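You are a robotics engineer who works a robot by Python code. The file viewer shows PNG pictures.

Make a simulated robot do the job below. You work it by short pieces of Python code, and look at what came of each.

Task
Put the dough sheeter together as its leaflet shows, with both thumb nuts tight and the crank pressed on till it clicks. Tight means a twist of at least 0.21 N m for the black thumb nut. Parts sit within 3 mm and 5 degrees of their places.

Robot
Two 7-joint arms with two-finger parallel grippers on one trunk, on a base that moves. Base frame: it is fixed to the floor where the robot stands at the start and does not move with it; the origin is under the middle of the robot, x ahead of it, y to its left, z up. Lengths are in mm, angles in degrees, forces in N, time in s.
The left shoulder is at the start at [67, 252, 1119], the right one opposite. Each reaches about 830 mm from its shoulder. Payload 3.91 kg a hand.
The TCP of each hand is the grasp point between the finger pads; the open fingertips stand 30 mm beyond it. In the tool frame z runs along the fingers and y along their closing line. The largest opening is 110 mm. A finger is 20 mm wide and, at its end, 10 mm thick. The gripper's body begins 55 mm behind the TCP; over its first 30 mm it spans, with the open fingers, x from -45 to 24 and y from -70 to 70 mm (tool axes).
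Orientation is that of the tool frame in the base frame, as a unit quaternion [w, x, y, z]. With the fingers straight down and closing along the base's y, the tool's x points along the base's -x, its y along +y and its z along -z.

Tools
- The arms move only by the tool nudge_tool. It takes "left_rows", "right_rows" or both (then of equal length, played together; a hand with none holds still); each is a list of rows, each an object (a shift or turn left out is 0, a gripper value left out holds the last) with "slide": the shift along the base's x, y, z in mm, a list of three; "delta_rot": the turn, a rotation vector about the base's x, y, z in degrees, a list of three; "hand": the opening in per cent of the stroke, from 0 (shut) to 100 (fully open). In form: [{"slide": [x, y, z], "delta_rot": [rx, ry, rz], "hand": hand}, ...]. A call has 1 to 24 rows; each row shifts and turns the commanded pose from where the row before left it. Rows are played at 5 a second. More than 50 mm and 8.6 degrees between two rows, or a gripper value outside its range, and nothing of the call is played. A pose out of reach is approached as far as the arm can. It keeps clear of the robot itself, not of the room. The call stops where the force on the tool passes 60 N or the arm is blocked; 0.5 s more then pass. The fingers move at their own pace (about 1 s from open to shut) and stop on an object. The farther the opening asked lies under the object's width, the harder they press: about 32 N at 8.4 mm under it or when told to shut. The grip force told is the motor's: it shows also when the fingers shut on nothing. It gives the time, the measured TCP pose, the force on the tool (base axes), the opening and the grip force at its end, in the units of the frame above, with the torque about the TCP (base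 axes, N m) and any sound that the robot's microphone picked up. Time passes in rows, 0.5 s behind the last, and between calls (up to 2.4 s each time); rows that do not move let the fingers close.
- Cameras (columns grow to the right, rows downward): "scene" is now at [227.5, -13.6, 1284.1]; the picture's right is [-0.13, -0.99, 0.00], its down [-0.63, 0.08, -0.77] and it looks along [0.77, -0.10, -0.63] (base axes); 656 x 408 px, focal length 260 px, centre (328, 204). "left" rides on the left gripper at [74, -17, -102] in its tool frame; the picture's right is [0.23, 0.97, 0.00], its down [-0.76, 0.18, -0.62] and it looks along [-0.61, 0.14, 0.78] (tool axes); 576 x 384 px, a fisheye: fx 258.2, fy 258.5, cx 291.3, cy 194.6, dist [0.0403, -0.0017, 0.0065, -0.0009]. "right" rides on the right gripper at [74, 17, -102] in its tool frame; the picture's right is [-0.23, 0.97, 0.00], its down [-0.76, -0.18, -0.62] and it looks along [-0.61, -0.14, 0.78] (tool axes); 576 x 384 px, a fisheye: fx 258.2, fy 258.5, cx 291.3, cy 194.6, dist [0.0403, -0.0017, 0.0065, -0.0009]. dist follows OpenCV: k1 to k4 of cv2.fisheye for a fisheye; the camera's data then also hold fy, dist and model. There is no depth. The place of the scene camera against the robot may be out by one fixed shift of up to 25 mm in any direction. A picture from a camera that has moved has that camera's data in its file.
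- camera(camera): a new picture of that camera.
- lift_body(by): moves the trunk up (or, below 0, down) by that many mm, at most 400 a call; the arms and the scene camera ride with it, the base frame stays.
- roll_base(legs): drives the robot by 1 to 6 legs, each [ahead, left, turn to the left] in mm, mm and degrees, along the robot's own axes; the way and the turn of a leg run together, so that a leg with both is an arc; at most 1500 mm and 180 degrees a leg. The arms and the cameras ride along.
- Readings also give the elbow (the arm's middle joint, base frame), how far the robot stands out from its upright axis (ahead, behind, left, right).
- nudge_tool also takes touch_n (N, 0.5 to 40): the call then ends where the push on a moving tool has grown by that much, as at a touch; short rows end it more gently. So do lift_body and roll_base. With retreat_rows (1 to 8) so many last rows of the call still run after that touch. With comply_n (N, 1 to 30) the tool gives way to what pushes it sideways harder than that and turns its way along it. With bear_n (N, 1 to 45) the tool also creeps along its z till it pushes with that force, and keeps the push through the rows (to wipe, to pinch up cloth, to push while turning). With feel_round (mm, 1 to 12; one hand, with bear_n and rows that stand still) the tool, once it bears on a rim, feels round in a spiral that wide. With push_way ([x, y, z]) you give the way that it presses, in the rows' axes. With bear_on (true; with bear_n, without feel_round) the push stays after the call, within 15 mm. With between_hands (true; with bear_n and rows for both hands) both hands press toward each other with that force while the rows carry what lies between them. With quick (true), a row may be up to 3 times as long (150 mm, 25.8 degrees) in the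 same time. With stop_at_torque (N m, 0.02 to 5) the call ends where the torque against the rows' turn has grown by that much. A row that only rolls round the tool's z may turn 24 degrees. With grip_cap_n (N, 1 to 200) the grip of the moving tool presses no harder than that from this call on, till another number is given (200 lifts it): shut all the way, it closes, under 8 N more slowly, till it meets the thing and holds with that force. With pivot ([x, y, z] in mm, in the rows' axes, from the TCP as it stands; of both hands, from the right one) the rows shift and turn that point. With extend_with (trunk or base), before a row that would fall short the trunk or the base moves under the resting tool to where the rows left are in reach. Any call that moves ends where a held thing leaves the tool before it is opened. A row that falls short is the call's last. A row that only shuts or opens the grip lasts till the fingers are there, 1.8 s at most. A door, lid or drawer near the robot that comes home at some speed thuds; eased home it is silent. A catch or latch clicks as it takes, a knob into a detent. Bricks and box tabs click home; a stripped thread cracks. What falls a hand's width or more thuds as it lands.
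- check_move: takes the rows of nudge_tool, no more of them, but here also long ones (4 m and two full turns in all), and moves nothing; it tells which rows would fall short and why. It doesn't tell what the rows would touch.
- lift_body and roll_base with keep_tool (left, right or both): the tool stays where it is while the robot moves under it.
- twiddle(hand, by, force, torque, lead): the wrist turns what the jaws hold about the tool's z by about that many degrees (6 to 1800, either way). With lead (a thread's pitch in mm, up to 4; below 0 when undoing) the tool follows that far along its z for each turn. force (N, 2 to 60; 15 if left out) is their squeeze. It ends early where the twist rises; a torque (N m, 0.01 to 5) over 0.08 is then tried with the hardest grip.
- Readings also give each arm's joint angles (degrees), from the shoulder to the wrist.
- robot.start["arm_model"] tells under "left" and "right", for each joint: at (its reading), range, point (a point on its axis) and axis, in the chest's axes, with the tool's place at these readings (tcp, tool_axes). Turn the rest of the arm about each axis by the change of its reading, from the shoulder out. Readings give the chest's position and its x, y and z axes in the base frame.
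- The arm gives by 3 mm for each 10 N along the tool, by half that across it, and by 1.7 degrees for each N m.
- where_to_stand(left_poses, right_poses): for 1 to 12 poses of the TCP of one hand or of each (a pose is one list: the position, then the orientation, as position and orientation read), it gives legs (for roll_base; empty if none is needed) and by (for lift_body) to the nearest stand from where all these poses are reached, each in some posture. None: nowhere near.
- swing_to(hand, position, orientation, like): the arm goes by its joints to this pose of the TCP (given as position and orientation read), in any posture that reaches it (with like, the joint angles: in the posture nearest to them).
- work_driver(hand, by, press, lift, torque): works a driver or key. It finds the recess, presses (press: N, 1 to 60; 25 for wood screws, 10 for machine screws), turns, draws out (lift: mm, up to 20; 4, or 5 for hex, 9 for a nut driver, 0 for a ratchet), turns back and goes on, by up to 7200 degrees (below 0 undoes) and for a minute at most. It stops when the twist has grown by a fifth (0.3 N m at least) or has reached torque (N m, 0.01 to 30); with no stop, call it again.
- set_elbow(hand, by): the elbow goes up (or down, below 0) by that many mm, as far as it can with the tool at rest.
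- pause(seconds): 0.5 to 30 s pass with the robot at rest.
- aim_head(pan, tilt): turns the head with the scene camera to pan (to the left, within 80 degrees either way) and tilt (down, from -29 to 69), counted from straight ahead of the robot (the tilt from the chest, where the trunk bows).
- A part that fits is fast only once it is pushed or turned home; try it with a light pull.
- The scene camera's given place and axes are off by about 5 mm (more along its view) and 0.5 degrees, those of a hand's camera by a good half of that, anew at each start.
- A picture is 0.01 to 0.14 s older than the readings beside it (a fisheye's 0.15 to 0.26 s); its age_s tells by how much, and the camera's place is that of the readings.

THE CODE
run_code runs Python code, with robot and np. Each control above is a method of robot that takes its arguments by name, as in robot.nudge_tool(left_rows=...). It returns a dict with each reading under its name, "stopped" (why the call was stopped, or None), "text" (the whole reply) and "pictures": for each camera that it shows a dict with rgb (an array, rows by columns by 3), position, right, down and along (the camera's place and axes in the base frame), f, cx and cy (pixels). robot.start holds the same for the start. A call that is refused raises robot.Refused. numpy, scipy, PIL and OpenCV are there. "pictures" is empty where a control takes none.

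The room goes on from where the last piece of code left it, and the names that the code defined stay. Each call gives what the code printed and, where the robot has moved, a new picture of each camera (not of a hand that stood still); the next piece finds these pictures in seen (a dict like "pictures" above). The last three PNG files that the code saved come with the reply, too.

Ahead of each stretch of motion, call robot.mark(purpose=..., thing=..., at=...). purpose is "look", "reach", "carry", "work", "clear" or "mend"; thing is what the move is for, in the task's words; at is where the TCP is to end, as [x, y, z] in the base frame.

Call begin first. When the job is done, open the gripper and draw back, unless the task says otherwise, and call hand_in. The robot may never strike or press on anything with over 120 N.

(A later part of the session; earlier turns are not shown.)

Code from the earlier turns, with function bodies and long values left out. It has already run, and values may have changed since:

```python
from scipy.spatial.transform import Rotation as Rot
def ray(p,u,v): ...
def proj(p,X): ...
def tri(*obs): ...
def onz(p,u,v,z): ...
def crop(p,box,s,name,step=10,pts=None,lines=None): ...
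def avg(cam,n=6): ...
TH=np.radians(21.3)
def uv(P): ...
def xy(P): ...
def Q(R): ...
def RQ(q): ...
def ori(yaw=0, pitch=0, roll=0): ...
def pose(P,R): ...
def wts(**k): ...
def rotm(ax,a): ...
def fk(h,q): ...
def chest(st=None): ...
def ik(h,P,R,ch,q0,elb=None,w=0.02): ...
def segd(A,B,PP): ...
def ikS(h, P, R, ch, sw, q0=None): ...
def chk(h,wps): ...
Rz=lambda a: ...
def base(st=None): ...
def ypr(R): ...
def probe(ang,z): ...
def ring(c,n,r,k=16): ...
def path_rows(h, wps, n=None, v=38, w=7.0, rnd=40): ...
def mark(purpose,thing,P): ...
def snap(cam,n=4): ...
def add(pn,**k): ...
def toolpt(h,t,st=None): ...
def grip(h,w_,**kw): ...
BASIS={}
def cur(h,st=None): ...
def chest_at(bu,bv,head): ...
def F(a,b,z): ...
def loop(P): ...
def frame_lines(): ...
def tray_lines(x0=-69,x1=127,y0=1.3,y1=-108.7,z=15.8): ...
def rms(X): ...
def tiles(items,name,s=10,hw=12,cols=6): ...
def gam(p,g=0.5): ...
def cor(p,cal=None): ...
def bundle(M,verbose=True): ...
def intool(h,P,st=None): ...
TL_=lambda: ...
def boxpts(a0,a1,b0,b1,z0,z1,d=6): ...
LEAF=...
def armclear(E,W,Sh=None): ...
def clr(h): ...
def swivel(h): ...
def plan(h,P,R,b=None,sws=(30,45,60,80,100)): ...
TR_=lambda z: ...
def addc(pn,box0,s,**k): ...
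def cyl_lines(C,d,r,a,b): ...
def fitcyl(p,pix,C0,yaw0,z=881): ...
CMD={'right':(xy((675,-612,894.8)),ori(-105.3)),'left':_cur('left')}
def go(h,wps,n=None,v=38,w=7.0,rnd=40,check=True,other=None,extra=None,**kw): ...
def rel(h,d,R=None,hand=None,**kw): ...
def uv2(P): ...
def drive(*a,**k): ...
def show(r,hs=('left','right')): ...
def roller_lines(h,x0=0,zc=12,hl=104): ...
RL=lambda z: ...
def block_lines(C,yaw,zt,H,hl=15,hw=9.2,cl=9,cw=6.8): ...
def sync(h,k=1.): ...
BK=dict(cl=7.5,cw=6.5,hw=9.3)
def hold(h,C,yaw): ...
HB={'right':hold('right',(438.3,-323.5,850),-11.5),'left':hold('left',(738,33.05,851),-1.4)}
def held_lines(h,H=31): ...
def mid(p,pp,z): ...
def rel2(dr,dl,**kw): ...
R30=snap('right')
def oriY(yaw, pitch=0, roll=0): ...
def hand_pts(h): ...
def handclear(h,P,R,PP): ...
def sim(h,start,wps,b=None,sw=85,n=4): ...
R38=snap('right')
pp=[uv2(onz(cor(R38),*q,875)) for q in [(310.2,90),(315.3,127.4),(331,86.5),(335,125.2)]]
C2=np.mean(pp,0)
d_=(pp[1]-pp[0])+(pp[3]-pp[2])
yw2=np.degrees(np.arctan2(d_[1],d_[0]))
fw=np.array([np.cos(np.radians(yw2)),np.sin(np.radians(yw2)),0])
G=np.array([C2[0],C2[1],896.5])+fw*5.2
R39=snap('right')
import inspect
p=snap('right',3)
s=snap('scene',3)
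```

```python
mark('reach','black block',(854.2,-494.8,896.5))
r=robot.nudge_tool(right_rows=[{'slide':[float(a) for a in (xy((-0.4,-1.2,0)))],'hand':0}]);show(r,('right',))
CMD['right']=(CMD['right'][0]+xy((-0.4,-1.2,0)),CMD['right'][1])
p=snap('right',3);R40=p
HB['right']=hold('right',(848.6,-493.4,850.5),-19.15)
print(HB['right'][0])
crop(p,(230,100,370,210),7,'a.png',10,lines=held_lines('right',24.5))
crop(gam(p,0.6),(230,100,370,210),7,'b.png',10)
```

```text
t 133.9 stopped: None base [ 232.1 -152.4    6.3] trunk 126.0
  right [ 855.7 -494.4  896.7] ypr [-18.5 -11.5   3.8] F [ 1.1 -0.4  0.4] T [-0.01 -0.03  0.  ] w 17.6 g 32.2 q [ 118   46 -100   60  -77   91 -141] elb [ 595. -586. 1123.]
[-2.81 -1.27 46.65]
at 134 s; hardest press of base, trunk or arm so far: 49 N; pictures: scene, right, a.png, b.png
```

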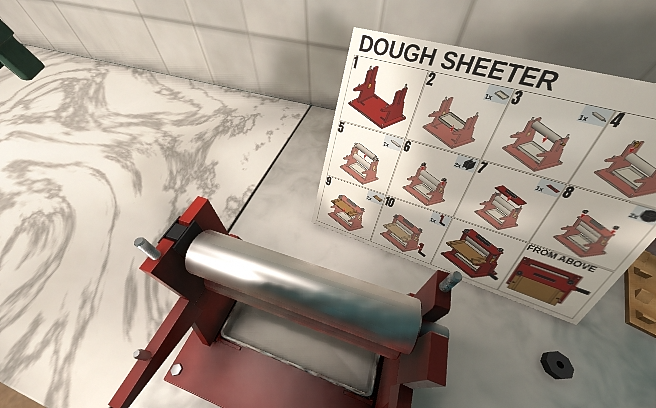

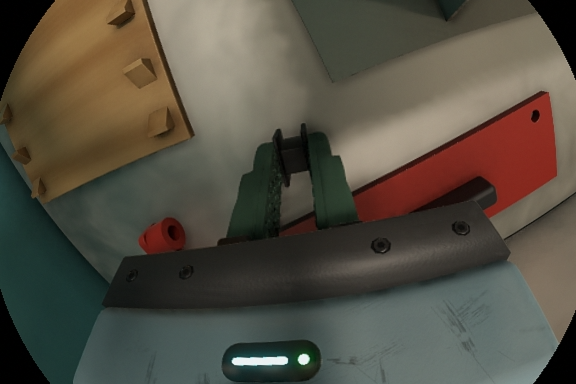

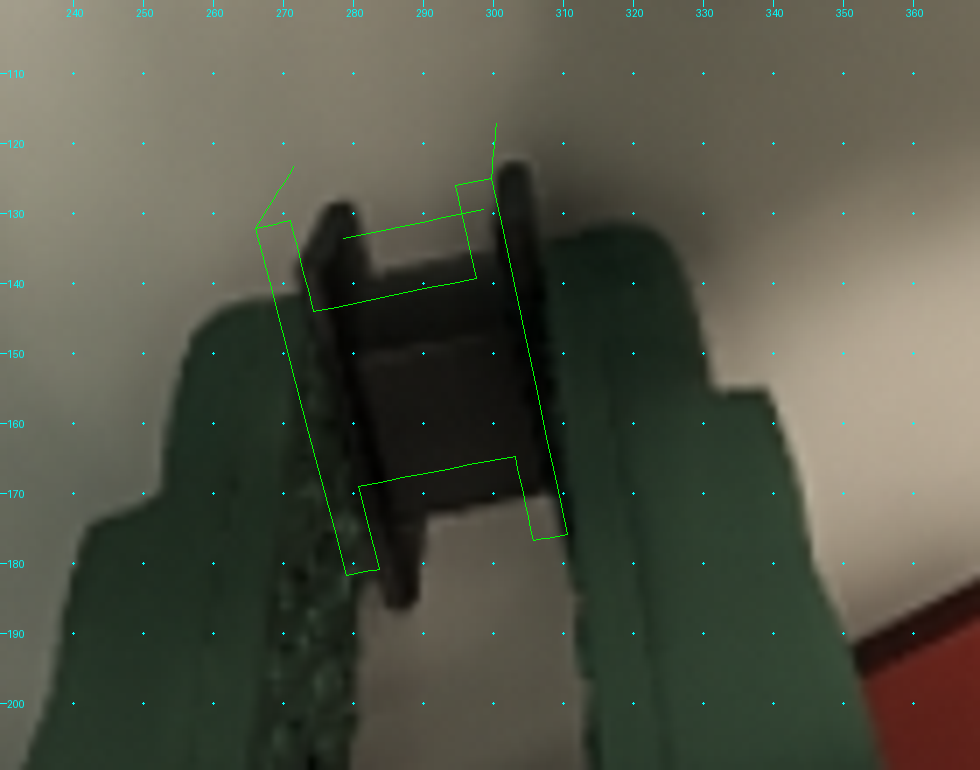

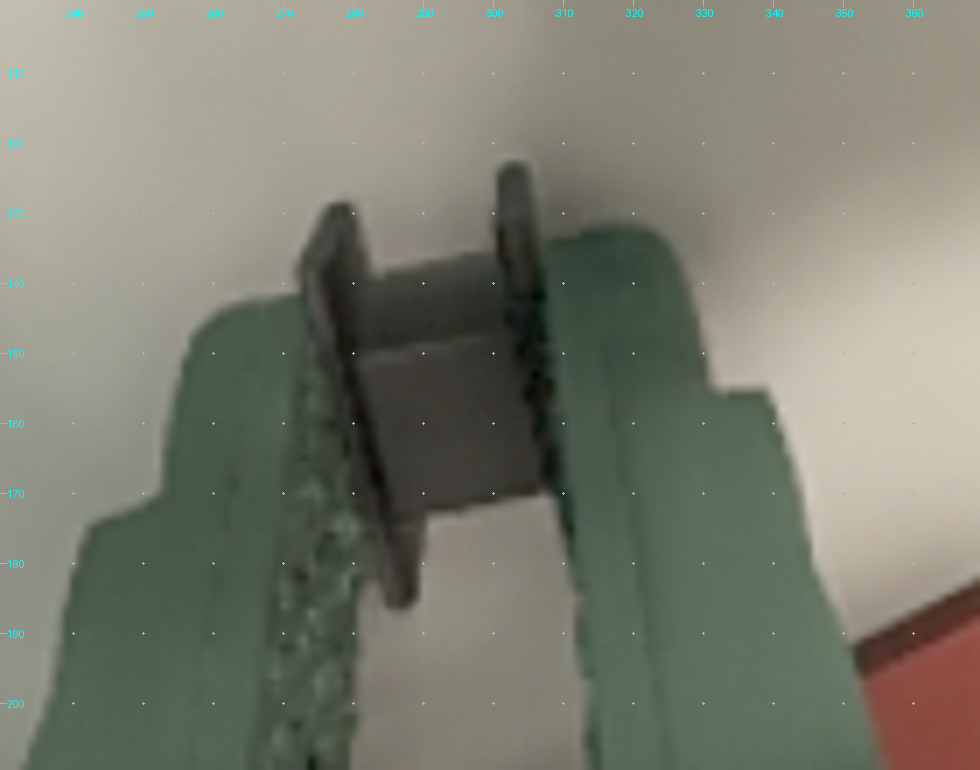

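```python
t,Rb=HB['right']
Rb=oriY(-19.15,-12).inv()*Rot.from_euler('z',TH+np.radians(-19.15))
HB['right']=(t+np.array([-3.7,3.0,0.8]),Rb);print(HB['right'][0])
crop(gam(R40,0.6),(230,100,370,210),7,'a.png',10,lines=held_lines('right',24.5)) if False else crop(R40,(230,100,370,210),7,'a.png',10,lines=held_lines('right',24.5))
R0_=oriY(-19.15,-12);R1_=oriY(-0.66,-12)
sim('right',((855,-494,897),R0_),[((858,-497,925),None),((864,-520,965),None),((855,-550,1020),None),((770,-550,1150),None),((650,-480,1170),oriY(-10,-12)),((640,-250,1150),R1_)],sw=swivel('right') if np.isscalar(swivel('right')) else 85)
print(swivel('right'))
```

```text
[-6.51  1.73 47.45]
[ 856. -495.  904.] [ 120   46 -101   60  -76   92 -141] 583 {'frame': 324, 'leaf': 24, 'wall': 92} hand-leaf 39 
[ 856. -496.  911.] [ 121   46 -101   60  -76   92 -141] 584 {'frame': 324, 'leaf': 23, 'wall': 92} hand-leaf 36 
[ 857. -496.  918.] [ 121   45 -101   60  -76   93 -141] 585 {'frame': 324, 'leaf': 23, 'wall': 93} hand-leaf 34 
[ 858. -497.  925.] [ 122   45 -102   60  -75   94 -141] 585 {'frame': 325, 'leaf': 24, 'wall': 93} hand-leaf 31 
[ 860. -503.  935.] [ 123   45 -102   59  -75   95 -142] 588 {'frame': 325, 'leaf': 29, 'wall': 93} hand-leaf 29 
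[ 861. -508.  945.] [ 124   45 -102   57  -75   96 -143] 590 {'frame': 326, 'leaf': 34, 'wall': 93} hand-leaf 27 
[ 862. -514.  955.] [ 126   45 -103   56  -74   97 -144] 593 {'frame': 326, 'leaf': 40, 'wall': 94} hand-leaf 26 
[ 864. -520.  965.] [ 127   45 -103   55  -74   98 -146] 596 {'frame': 326, 'leaf': 46, 'wall': 95} hand-leaf 28 
[ 862. -528.  979.] [ 128   45 -104   54  -74   99 -146] 597 {'frame': 330, 'leaf': 55, 'wall': 92} hand-leaf 29 
[ 860. -535.  992.] [ 130   46 -105   54  -73  101 -147] 598 {'frame': 334, 'leaf': 65, 'wall': 89} hand-leaf 32 
[ 857. -542. 1006.] [ 132   46 -106   53  -73  102 -148] 599 {'frame': 337, 'leaf': 76, 'wall': 87} hand-leaf 37 
[ 855. -550. 1020.] [ 134   47 -106   53  -72  103 -149] 600 {'frame': 340, 'leaf': 86, 'wall': 86} hand-leaf 47 
[ 834. -550. 1052.] [ 140   50 -110   59  -70  105 -146] 586 {'frame': 359, 'leaf': 107, 'wall': 70} hand-leaf 65 
[ 812. -550. 1085.] [ 147   52 -113   65  -67  107 -143] 573 {'frame': 376, 'leaf': 129, 'wall': 59} hand-leaf 61 
[ 791. -550. 1118.] [ 153   53 -117   68  -64  109 -141] 563 {'frame': 389, 'leaf': 154, 'wall': 51} hand-leaf 64 
[ 770. -550. 1150.] [ 160   54 -121   71  -61  112 -140] 556 {'frame': 401, 'leaf': 181, 'wall': 46} hand-leaf 65 
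[ 740. -532. 1155.] [ 166   57 -124   81  -58  111 -136] 526 {'frame': 411, 'leaf': 186, 'wall': 34} hand-leaf 59 
[ 710. -515. 1160.] [ 172   59 -127   89  -56  110 -132] 498 {'frame': 402, 'leaf': 192, 'wall': 25} hand-leaf 68 [1]
[ 680. -498. 1165.] [ 177   60 -129   97  -53  109 -129] 470 {'frame': 389, 'leaf': 197, 'wall': 18} hand-leaf 90 [1]
[ 650. -480. 1170.] [ 182   61 -131  104  -49  109 -126] 444 {'frame': 374, 'leaf': 208, 'wall': 14} hand-leaf 119 [1]
[ 648. -422. 1165.] [ 171   57 -118  107  -48  106 -118] 431 {'frame': 336, 'leaf': 201, 'wall': 32} hand-leaf 125 [1]
[ 645. -365. 1160.] [ 161   51 -106  108  -48  105 -111] 426 {'frame': 300, 'leaf': 192, 'wall': 58} hand-leaf 130 
[ 642. -308. 1155.] [ 154   44  -97  107  -48  103 -105] 430 {'frame': 266, 'leaf': 189, 'wall': 95} hand-leaf 134 
[ 640. -250. 1150.] [ 148   35  -91  104  -50  102 -100] 441 {'frame': 237, 'leaf': 180, 'wall': 140} hand-leaf 138 
81
at 134 s; hardest press of base, trunk or arm so far: 49 N; pictures: a.png
```

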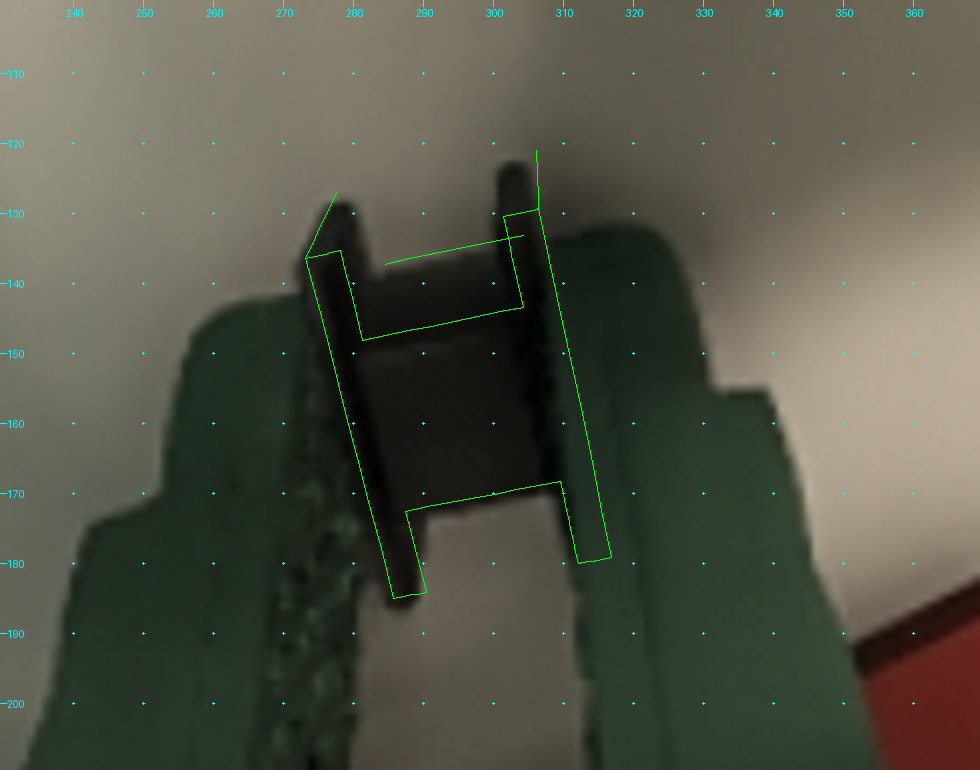

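```python
HB['right']=(np.array([-7.5,1.5,47.6]),Rb)
wps=[((858,-497,925),None),((864,-520,965),None),((855,-548,1020),None),((795,-540,1145),None),((740,-440,1185),oriY(-10,-12)),((655,-150,1150),oriY(5.6,-12))]
sim('right',((855,-494,897),R0_),wps,sw=81,n=3)
BASIS.update(CMD);rows=path_rows('right',[(a,b,None) for a,b in wps],None,38,7,40);BASIS.clear()
print(len(rows));print(robot.check_move(right_rows=rows[:24])['text'])
```

```text
[ 856. -495.  906.] [ 120   46 -101   60  -76   92 -141] 584 {'frame': 324, 'leaf': 24, 'wall': 92} hand-leaf 38 
[ 857. -496.  916.] [ 121   45 -101   60  -76   93 -141] 584 {'frame': 324, 'leaf': 23, 'wall': 92} hand-leaf 35 
[ 858. -497.  925.] [ 122   45 -102   60  -75   94 -141] 585 {'frame': 325, 'leaf': 24, 'wall': 93} hand-leaf 31 
[ 860. -505.  938.] [ 124   45 -102   58  -75   95 -143] 589 {'frame': 326, 'leaf': 30, 'wall': 93} hand-leaf 28 
[ 862. -512.  952.] [ 125   45 -103   56  -75   96 -144] 592 {'frame': 326, 'leaf': 38, 'wall': 94} hand-leaf 26 
[ 864. -520.  965.] [ 127   45 -103   55  -74   98 -146] 596 {'frame': 326, 'leaf': 46, 'wall': 95} hand-leaf 28 
[ 861. -529.  983.] [ 129   46 -104   54  -73  100 -147] 597 {'frame': 331, 'leaf': 58, 'wall': 91} hand-leaf 29 
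[ 858. -539. 1002.] [ 131   46 -105   54  -73  101 -148] 598 {'frame': 336, 'leaf': 71, 'wall': 88} hand-leaf 34 
[ 855. -548. 1020.] [ 134   47 -106   53  -72  103 -149] 600 {'frame': 340, 'leaf': 85, 'wall': 86} hand-leaf 45 
[ 835. -545. 1062.] [ 141   49 -110   59  -69  106 -146] 587 {'frame': 357, 'leaf': 109, 'wall': 74} hand-leaf 69 
[ 815. -543. 1103.] [ 148   50 -113   63  -66  109 -143] 578 {'frame': 371, 'leaf': 137, 'wall': 67} hand-leaf 67 
[ 795. -540. 1145.] [ 155   50 -116   65  -63  112 -141] 573 {'frame': 382, 'leaf': 168, 'wall': 64} hand-leaf 53 
[ 777. -507. 1158.] [ 158   50 -116   72  -60  112 -137] 554 {'frame': 386, 'leaf': 168, 'wall': 63} hand-leaf 25 
[ 758. -473. 1172.] [ 160   50 -115   78  -57  112 -133] 537 {'frame': 383, 'leaf': 173, 'wall': 66} hand-leaf 28 
[ 740. -440. 1185.] [ 161   48 -112   82  -55  112 -129] 522 {'frame': 371, 'leaf': 182, 'wall': 72} hand-leaf 54 
[ 712. -343. 1173.] [ 154   42 -102   91  -52  109 -117] 492 {'frame': 313, 'leaf': 175, 'wall': 104} hand-leaf 81 
[ 683. -247. 1162.] [ 148   32  -92   93  -52  105 -108] 484 {'frame': 256, 'leaf': 172, 'wall': 161} hand-leaf 107 
[ 655. -150. 1150.] [ 143   18  -86   90  -54  104 -102] 497 {'frame': 210, 'leaf': 143, 'wall': 240} hand-leaf 132 
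20
every row is in reach
at 134 s; hardest press of base, trunk or arm so far: 49 N; pictures: scene
```

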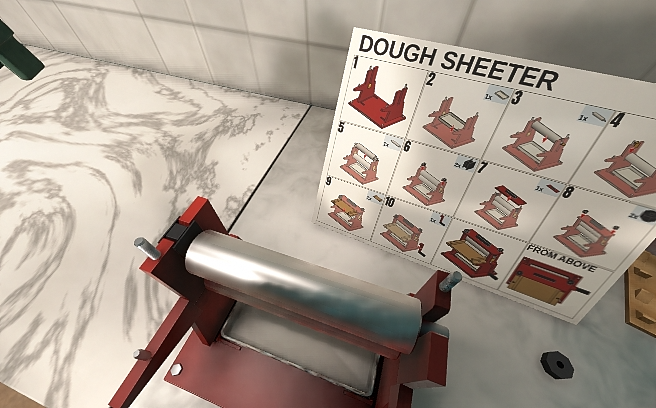

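```python
mark('carry','black block',(519,-187,1068))
wps=[((857,-496,925),R0_,None),((864,-520,965),None,None),((855,-548,1020),None,None),((785,-545,1165),None,None),((725,-440,1198),oriY(-10,-12),None),((655,-150,1150),oriY(5.6,-12),None)]
r=go('right',wps,v=34)
if not r['stopped']:
    r=drive(104,-145,0)
print(clr('right'),clr('left'))
```

```text
t 139.0 stopped: None base [ 232.1 -152.4    6.3] trunk 126.0
  right [ 655.9 -151.  1150.7] ypr [  5.3 -12.1  -1.1] F [ 0.4  0.6 -0.5] T [-0.02 -0.    0.01] w 17.6 g 32.6 q [ 155   17 -102   90  -43   94 -110] elb [ 591. -440. 1318.]
t 140.8 stopped: None base [  98.5 -146.8    0. ] trunk 125.0
  left [ 489.   184.9 1161.5] ypr [ 0.1 10.  -0. ] F [-0.5 -0.5  0.3] T [-0.01  0.03  0.01] w 29.6 g 0.1 q [ 145   68  -77  120  -69  111 -123] elb [ 302.  406. 1196.]
  right [ 527.3 -189.4 1150.1] ypr [ -0.8 -12.1   0.3] F [-0.3  0.1 -0.2] T [0.01 0.03 0.01] w 17.6 g 31.9 q [ 155   17 -102   90  -44   94 -110] elb [ 430. -467. 1316.]
{'frame': 202, 'leaf': 278, 'wall': 210} {'frame': 248, 'leaf': 440, 'wall': 889}
at 141 s; hardest press of base, trunk or arm so far: 49 N; pictures: scene, right, left
```

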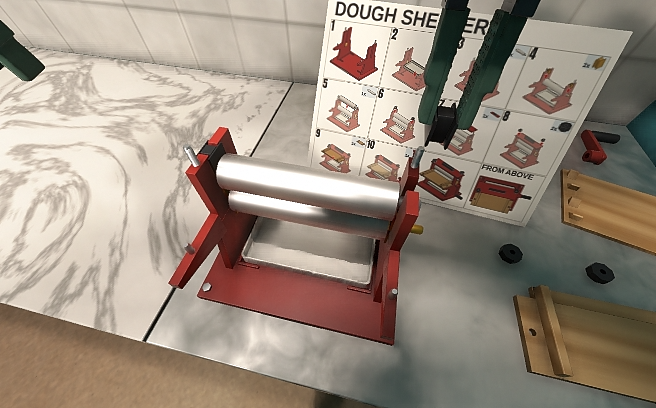

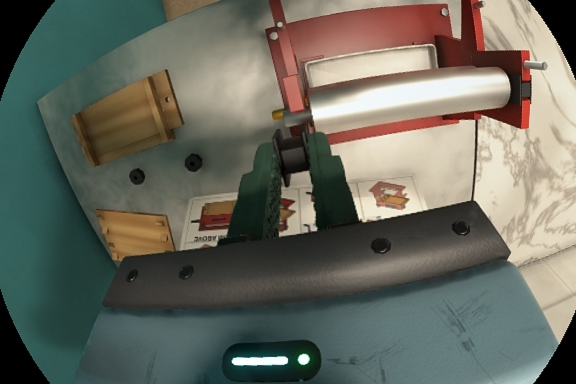

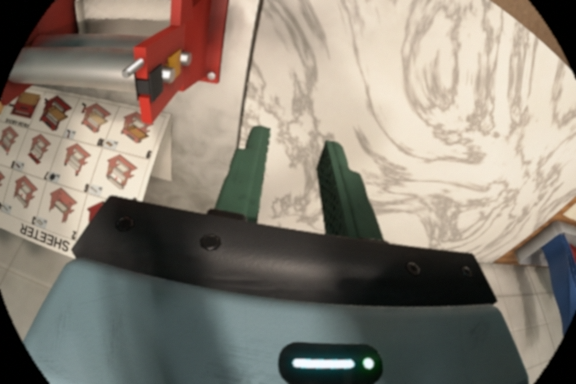

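```python
R41=snap('right',3);L41=snap('left',3);S41=snap('scene',3)
r=go('right',[((518.8,-187.0,1101),R1_,None)],v=25)
R42=snap('right',4);S42=snap('scene',4)
crop(R42,(230,80,370,210),7,'a.png',10,lines=held_lines('right',24.5)+frame_lines())
crop(gam(R42,0.7),(230,80,370,210),7,'b.png',10)
crop(S42,(370,120,470,230),8,'c.png',10)
```

```text
t 142.1 stopped: None base [  98.3 -146.8    0. ] trunk 125.0
  right [ 518.4 -187.1 1101.5] ypr [ -0.8 -12.1   0.3] F [0.4 0.3 0.7] T [-0.   -0.03  0.02] w 17.6 g 31.3 q [ 152   18 -104   96  -47   88 -108] elb [ 441. -472. 1302.]
at 142 s; hardest press of base, trunk or arm so far: 49 N; pictures: scene, right, a.png, b.png, c.png
```

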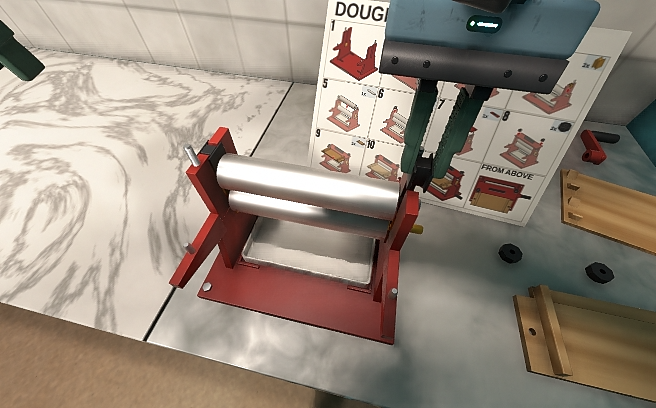

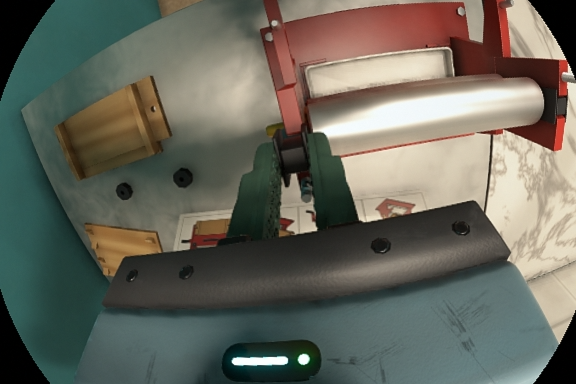

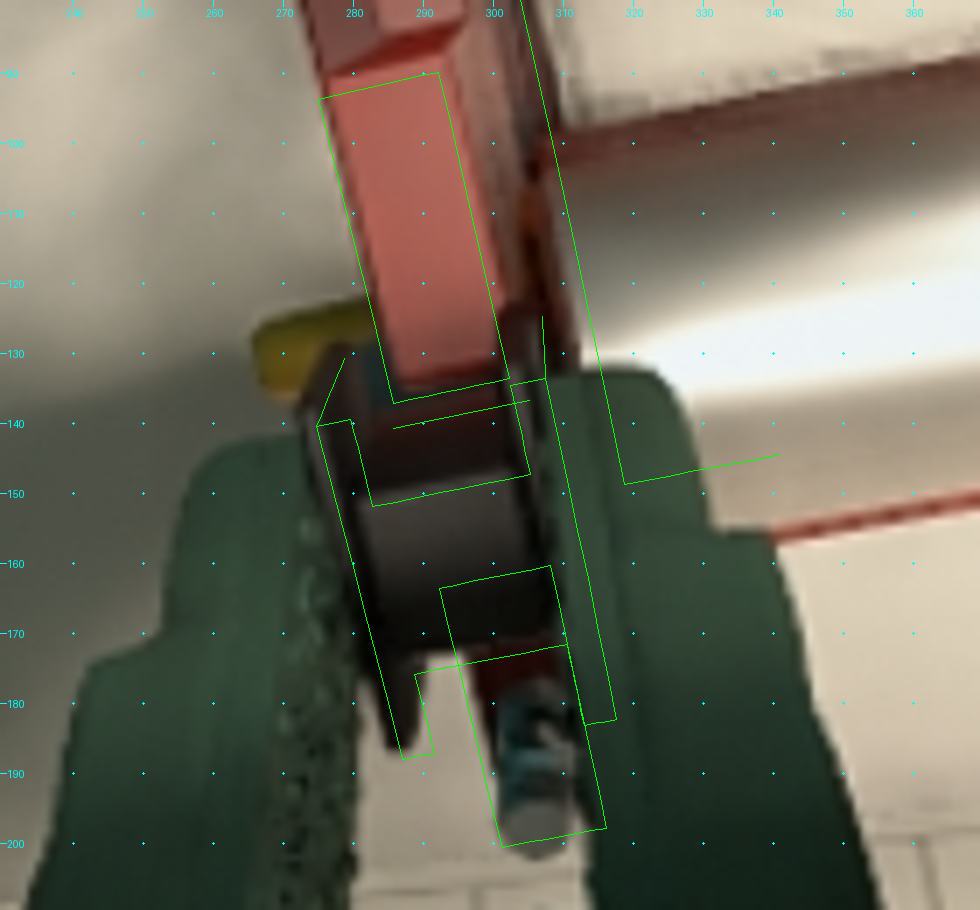

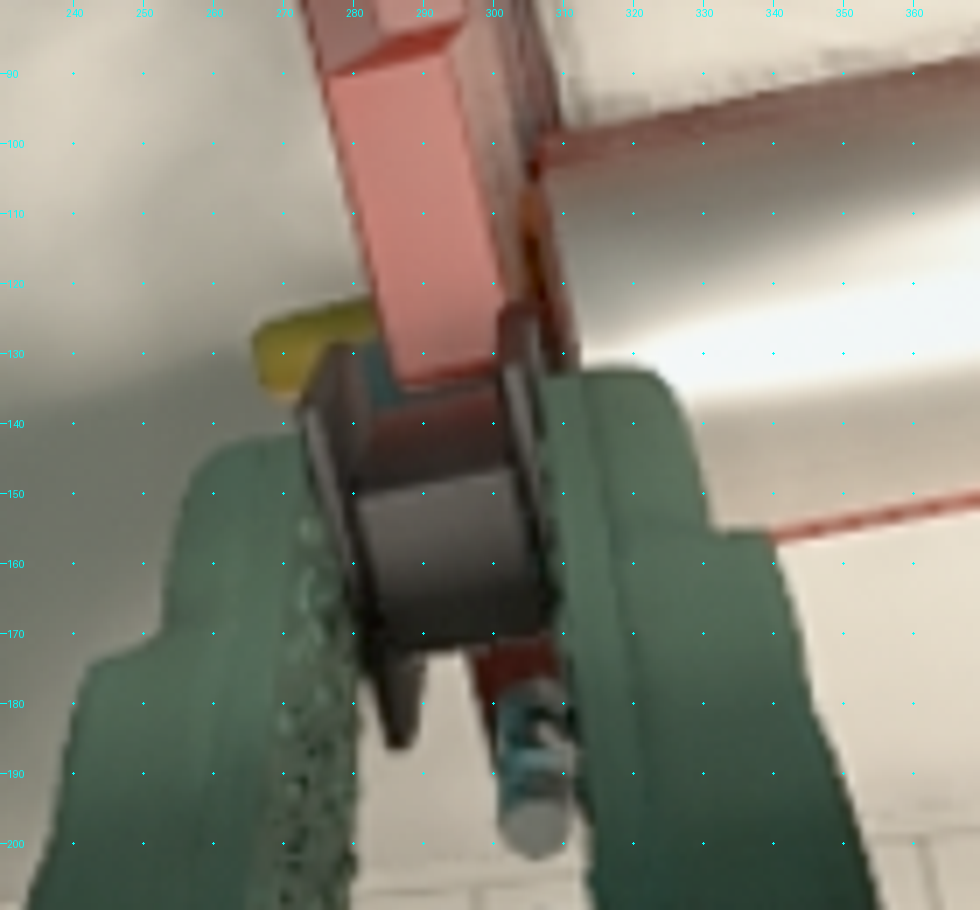

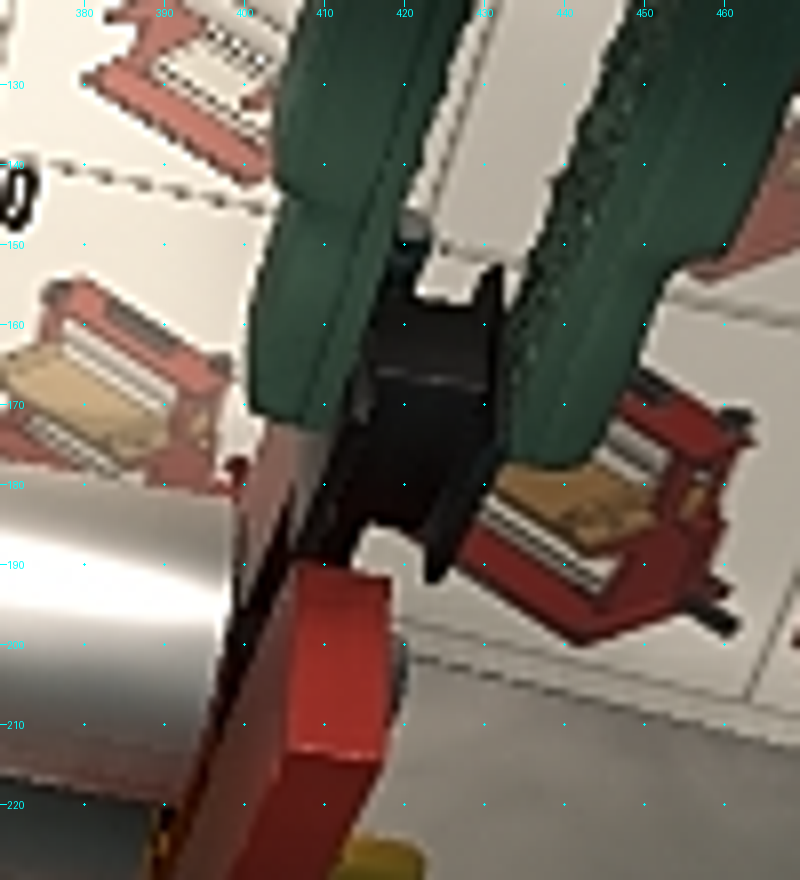

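```python
c=cor(R42)
for n,px,z in [('post outer',(285.3,133.5),1048),('post outer2',(276.2,90.5),1048),('post inner',(301.3,121),1048),('post inner2',(293.5,86.5),1048),('slot edge',(293,132.4),1048),('chamf',(293,134.3),1045),('stud top',(306,198),1073),('back post outer',(296,173),1048),
  ('fl outer-in',(280.3,129),1055),('fl inner-in',(300.7,124),1055),('core bot',(292,137),1055),('core top near L',(280.5,149.8),1079.5),('core top near R',(302.3,146.3),1079.5),('core top far',(298,171.7),1079.5),('fl far tip',(289,186),1079.5),('fl near top L in',(275.5,138),1079.5),('fl near top R in',(301.3,132),1079.5)]:
    print(n,uv(onz(c,*px,z)).round(1))
c=cor(S42)
for n,px,z in [('post near L',(405.3,213.3),1048),('post near R',(417.5,214.3),1048),('post far L',(406.8,189.8),1048),('post far R',(418.2,191.5),1048),('fl R in bot',(422.5,191.5),1055),('core bot R',(422.8,186),1055),('core top near L',(416.3,166),1079.5),('core top near R',(430.5,168),1079.5)]:
    print(n,uv(onz(c,*px,z)).round(1))
```

```text
post outer [ 503.4 -194.  1048. ]
post outer2 [ 474.3 -192.7 1048. ]
post inner [ 497.6 -181.7 1048. ]
post inner2 [ 474.4 -181.3 1048. ]
slot edge [ 503.9 -188.9 1048. ]
chamf [ 505.9 -189.4 1045. ]
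stud top [ 540.9 -188.4 1073. ]
back post outer [ 532.8 -193.7 1048. ]
fl outer-in [ 498.3 -195.6 1055. ]
fl inner-in [ 498.1 -182.2 1055. ]
core bot [ 505.2 -189.5 1055. ]
core top near L [ 505.  -195.1 1079.5]
core top near R [ 505.8 -182.8 1079.5]
core top far [ 520.  -188.6 1079.5]
fl far tip [ 527.6 -195.7 1079.5]
fl near top L in [ 497.8 -196.  1079.5]
fl near top R in [ 497.8 -181.5 1079.5]
post near L [ 476.5 -180.3 1048. ]
post near R [ 477.9 -191.8 1048. ]
post far L [ 506.3 -180.8 1048. ]
post far R [ 506.6 -192.2 1048. ]
fl R in bot [ 501.2 -194.4 1055. ]
core bot R [ 508.6 -194.8 1055. ]
core top near L [ 509.2 -181.5 1079.5]
core top near R [ 509.5 -194.4 1079.5]
at 142 s; hardest press of base, trunk or arm so far: 49 N; pictures: none, as the robot has not moved
```

```python
P0=uv2(CMD['right'][0])
r=go('right',[(P0+[0.8,1.25,-3],None,None),(P0+[0.8,1.25,-34.5],None,None)],v=5,rnd=1,touch_n=6)
R43=snap('right',3);S43=snap('scene',3)
crop(gam(R43,0.7),(230,80,370,210),7,'b.png',10)
crop(S43,(370,140,470,250),8,'c.png',10)
```

```text
t 144.2 stopped: None base [  98.3 -146.8    0. ] trunk 125.0
  right [ 519.8 -186.  1067.5] ypr [ -0.8 -12.    0.2] F [ 3.3 -1.7  2. ] T [-0.09 -0.08  0.03] w 17.6 g 31.8 q [ 149   18 -106   99  -50   84 -106] elb [ 449. -473. 1288.]
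at 144 s; hardest press of base, trunk or arm so far: 49 N; pictures: scene, right, b.png, c.png
```

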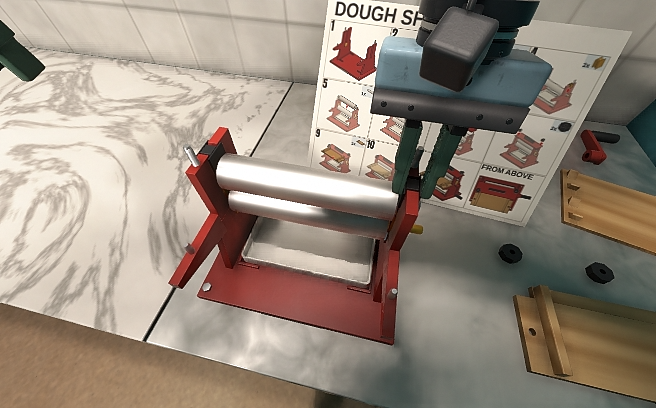

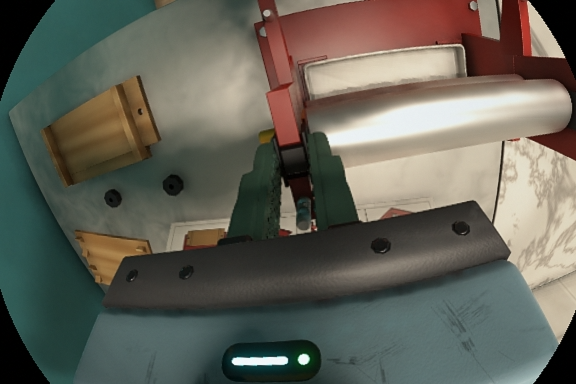

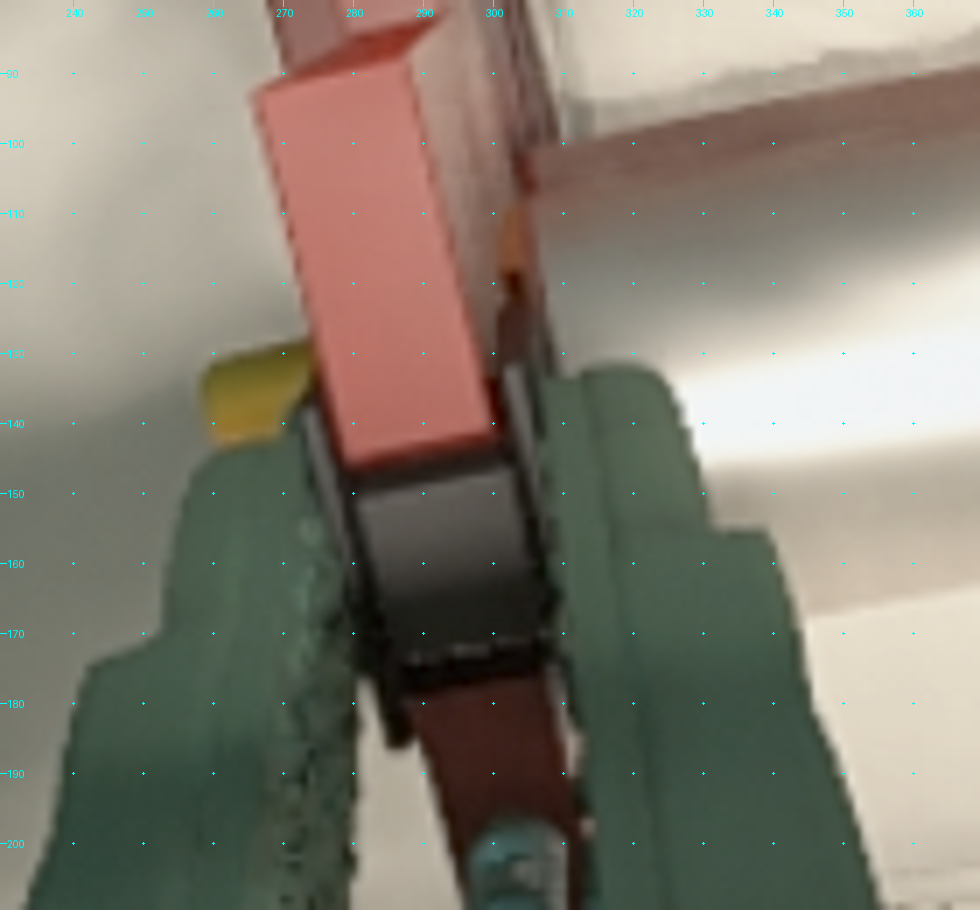

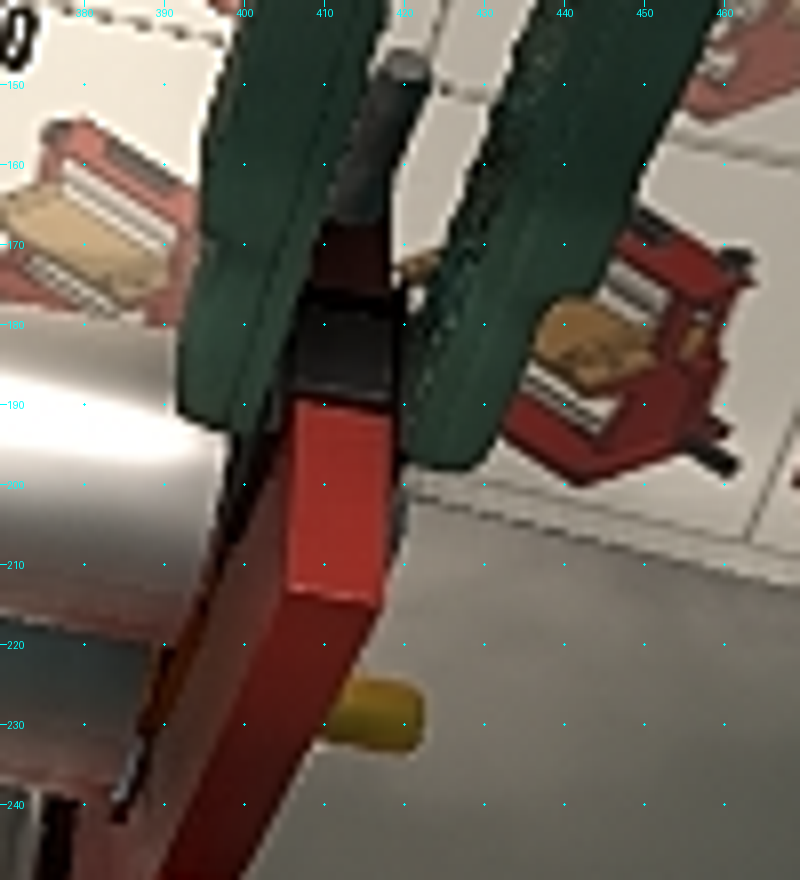

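```python
crop(R38,(250,60,540,260),4,'a.png',10)
crop(R40,(400,80,570,230),6,'b.png',10)
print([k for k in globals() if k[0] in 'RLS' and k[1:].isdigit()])
for k in ('R12','R16','R17','R30','R36','R37','R38','R39'):
    if k in globals(): print(k,uv(globals()[k]['position']).round())
crop(R37,(0,0,576,384),2,'c.png',50)
```

```text
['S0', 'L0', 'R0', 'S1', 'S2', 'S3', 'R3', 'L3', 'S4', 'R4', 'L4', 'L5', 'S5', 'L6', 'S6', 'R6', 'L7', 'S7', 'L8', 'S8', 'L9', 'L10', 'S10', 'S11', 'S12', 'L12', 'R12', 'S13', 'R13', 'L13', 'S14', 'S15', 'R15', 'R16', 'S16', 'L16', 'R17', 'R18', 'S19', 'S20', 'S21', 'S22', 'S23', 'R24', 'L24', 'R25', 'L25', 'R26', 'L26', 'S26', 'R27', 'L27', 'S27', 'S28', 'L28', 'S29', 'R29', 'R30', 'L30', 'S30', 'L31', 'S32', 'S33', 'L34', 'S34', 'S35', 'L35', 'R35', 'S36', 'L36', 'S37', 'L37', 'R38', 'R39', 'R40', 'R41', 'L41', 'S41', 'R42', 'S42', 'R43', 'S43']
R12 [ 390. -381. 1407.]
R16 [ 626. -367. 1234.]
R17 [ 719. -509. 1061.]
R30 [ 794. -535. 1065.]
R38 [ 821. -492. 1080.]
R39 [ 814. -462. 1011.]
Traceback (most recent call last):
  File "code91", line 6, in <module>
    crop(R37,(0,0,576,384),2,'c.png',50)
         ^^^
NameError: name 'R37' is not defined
at 144 s; hardest press of base, trunk or arm so far: 49 N; pictures: a.png, b.png
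```

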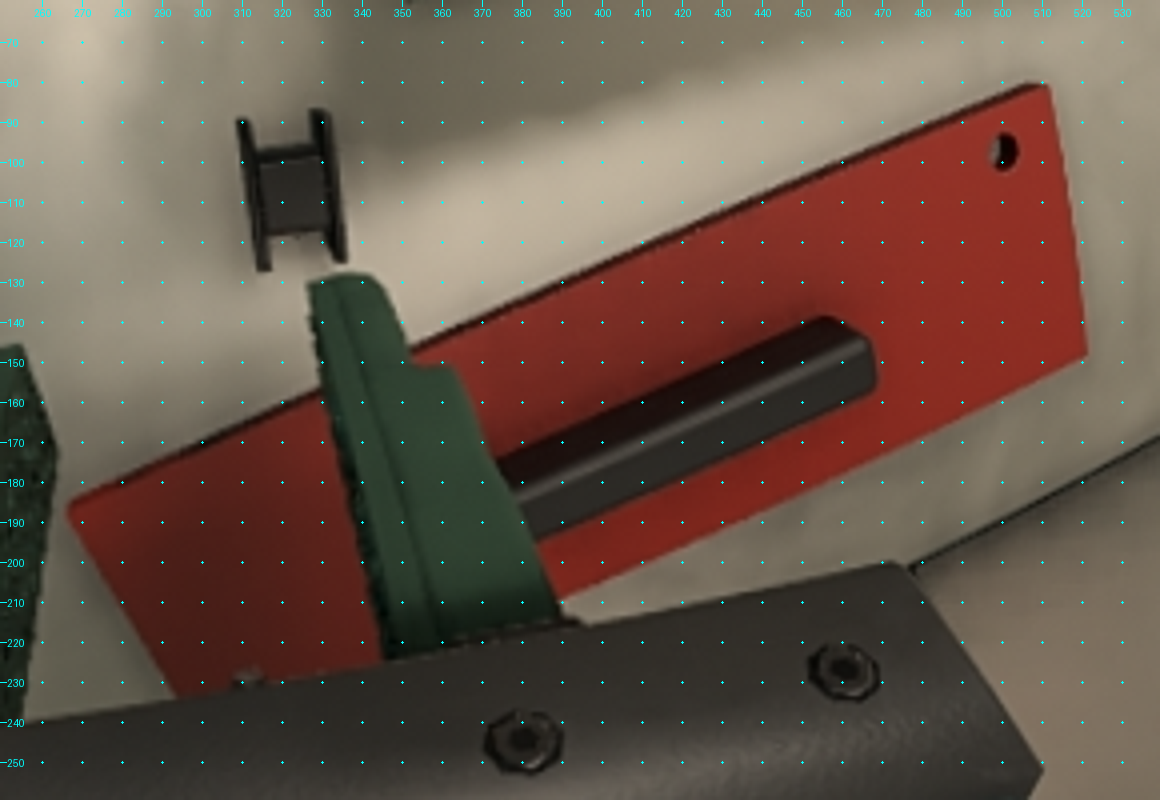

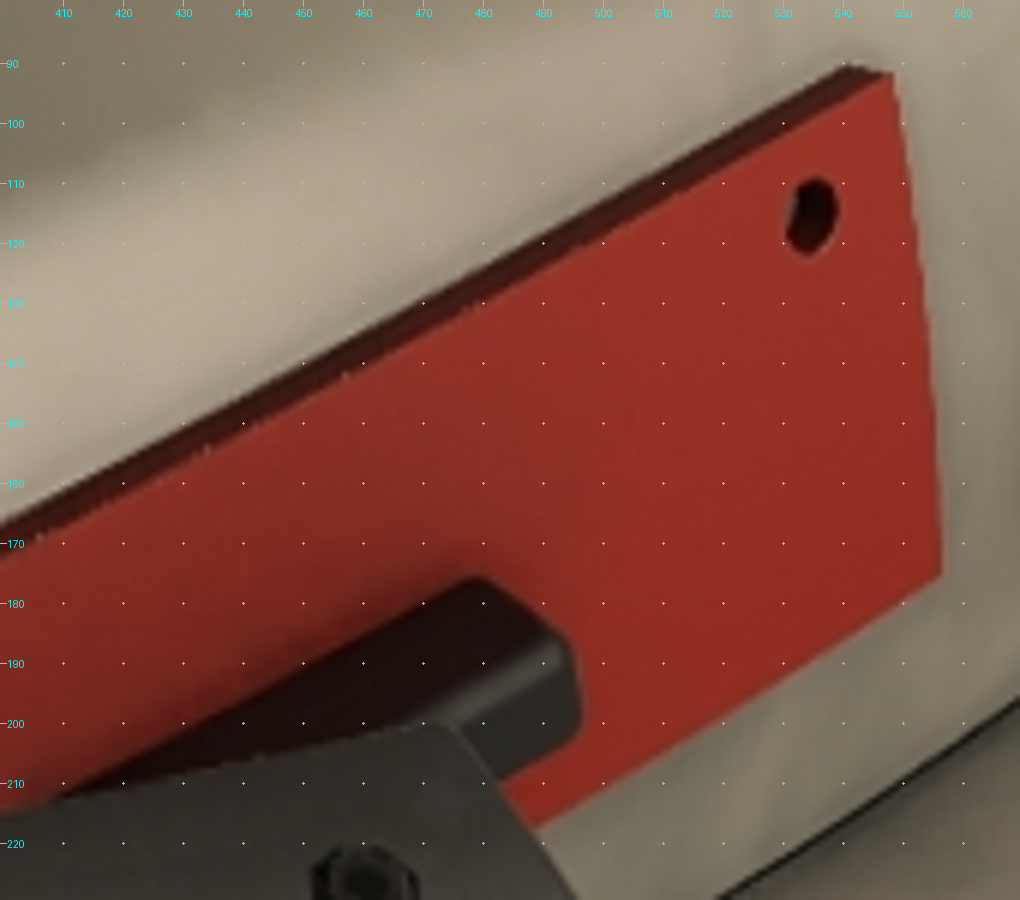

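```python
for z in (856,858):
  print('z',z)
  for nm,p,pts in (('R38',R38,dict(FL=(511.7,81),BL=(521.5,148.3),FR=(266.3,187.5),HL=(500.5,97.3),HR=(312,231),e=(400,128),b=(420,195.7),re=(293.5,233))),('R40',R40,dict(FL=(548.3,91.7),BL=(556.7,175.2),HL=(534.7,115.3),e=(420,162.3),b=(500,210.5)))):
    print(nm,{k:uv(onz(cor(p),*q,z))[:2].round(1).tolist() for k,q in pts.items()})
print('FL bottom',uv(onz(cor(R38),507.3,80.2,850.5)).round(1),uv(onz(cor(R40),541,90.2,850.5)).round(1))
print('handle base',uv(onz(cor(R38),456.5,138,857)).round(1),uv(onz(cor(R40),479,175,857)).round(1),uv(onz(cor(R38),373,174,857)).round(1))
for z in (872,876,880):
  print(z,'handle top nearL',uv(onz(cor(R38),466.7,144.5,z)).round(1),uv(onz(cor(R40),494.7,186,z)).round(1),'farL',uv(onz(cor(R38),469,157,z)).round(1),uv(onz(cor(R40),496.7,202,z)).round(1),'far',uv(onz(cor(R38),383.5,194.5,z)).round(1))
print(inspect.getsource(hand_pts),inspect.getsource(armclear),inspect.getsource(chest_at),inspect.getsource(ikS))
print(LEAF.shape,LEAF.min(0),LEAF.max(0))
crop(R30,(0,0,576,384),2,'a.png',50);crop(R38,(0,0,576,384),2,'b.png',50)
```

```text
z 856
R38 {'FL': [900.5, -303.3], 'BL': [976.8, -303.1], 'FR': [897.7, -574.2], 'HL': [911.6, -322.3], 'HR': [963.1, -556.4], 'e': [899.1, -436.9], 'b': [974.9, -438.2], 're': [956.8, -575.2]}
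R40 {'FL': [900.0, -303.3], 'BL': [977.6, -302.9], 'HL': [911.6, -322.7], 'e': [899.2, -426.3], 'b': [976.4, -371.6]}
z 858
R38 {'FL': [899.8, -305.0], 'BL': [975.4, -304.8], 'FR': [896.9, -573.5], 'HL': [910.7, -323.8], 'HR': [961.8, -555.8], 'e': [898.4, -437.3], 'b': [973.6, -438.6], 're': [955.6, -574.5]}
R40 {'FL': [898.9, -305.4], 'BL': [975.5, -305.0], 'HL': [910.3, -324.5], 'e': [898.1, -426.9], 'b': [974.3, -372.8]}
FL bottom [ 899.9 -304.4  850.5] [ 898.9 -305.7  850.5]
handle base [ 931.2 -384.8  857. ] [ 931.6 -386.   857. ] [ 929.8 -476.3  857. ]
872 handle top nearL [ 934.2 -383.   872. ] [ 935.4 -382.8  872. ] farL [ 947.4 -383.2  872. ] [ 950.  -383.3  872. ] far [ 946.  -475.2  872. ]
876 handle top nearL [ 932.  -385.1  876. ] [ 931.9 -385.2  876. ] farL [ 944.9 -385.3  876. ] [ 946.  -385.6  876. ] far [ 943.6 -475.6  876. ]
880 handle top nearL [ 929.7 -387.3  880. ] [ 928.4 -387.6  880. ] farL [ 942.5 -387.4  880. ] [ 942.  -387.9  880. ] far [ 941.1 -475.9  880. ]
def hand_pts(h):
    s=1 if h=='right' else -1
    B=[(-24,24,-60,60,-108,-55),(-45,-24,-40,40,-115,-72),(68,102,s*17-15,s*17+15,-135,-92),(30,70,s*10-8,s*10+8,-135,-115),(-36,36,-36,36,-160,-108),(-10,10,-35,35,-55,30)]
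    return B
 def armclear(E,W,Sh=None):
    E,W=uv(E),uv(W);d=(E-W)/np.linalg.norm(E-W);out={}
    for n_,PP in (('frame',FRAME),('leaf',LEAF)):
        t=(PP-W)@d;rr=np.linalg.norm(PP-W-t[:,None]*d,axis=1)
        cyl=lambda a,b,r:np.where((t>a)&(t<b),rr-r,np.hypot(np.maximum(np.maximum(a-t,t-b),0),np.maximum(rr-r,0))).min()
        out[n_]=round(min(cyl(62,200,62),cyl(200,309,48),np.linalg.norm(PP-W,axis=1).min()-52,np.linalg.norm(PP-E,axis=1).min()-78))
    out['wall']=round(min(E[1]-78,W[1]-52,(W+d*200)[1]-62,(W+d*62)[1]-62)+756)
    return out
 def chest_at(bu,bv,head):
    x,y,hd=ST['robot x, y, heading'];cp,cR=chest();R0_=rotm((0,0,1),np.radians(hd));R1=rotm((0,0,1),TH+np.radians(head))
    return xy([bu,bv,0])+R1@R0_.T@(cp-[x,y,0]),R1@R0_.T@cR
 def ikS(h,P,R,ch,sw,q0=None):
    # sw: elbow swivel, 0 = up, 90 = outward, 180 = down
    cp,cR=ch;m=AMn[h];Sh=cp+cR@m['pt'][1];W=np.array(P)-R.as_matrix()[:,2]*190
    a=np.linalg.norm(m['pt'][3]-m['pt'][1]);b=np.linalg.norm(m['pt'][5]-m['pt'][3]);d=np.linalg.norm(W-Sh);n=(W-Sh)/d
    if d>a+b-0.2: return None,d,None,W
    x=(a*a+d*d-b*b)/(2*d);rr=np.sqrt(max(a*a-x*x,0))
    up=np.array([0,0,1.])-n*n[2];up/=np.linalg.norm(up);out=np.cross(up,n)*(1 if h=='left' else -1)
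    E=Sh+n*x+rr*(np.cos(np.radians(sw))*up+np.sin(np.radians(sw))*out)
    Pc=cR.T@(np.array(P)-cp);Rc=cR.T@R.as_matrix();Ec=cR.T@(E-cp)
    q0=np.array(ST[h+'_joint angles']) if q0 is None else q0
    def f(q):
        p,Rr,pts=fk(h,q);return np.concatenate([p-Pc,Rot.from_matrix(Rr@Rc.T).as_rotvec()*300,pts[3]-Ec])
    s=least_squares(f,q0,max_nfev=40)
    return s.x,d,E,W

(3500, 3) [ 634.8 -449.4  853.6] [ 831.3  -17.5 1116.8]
at 144 s; hardest press of base, trunk or arm so far: 49 N; pictures: a.png, b.png
```

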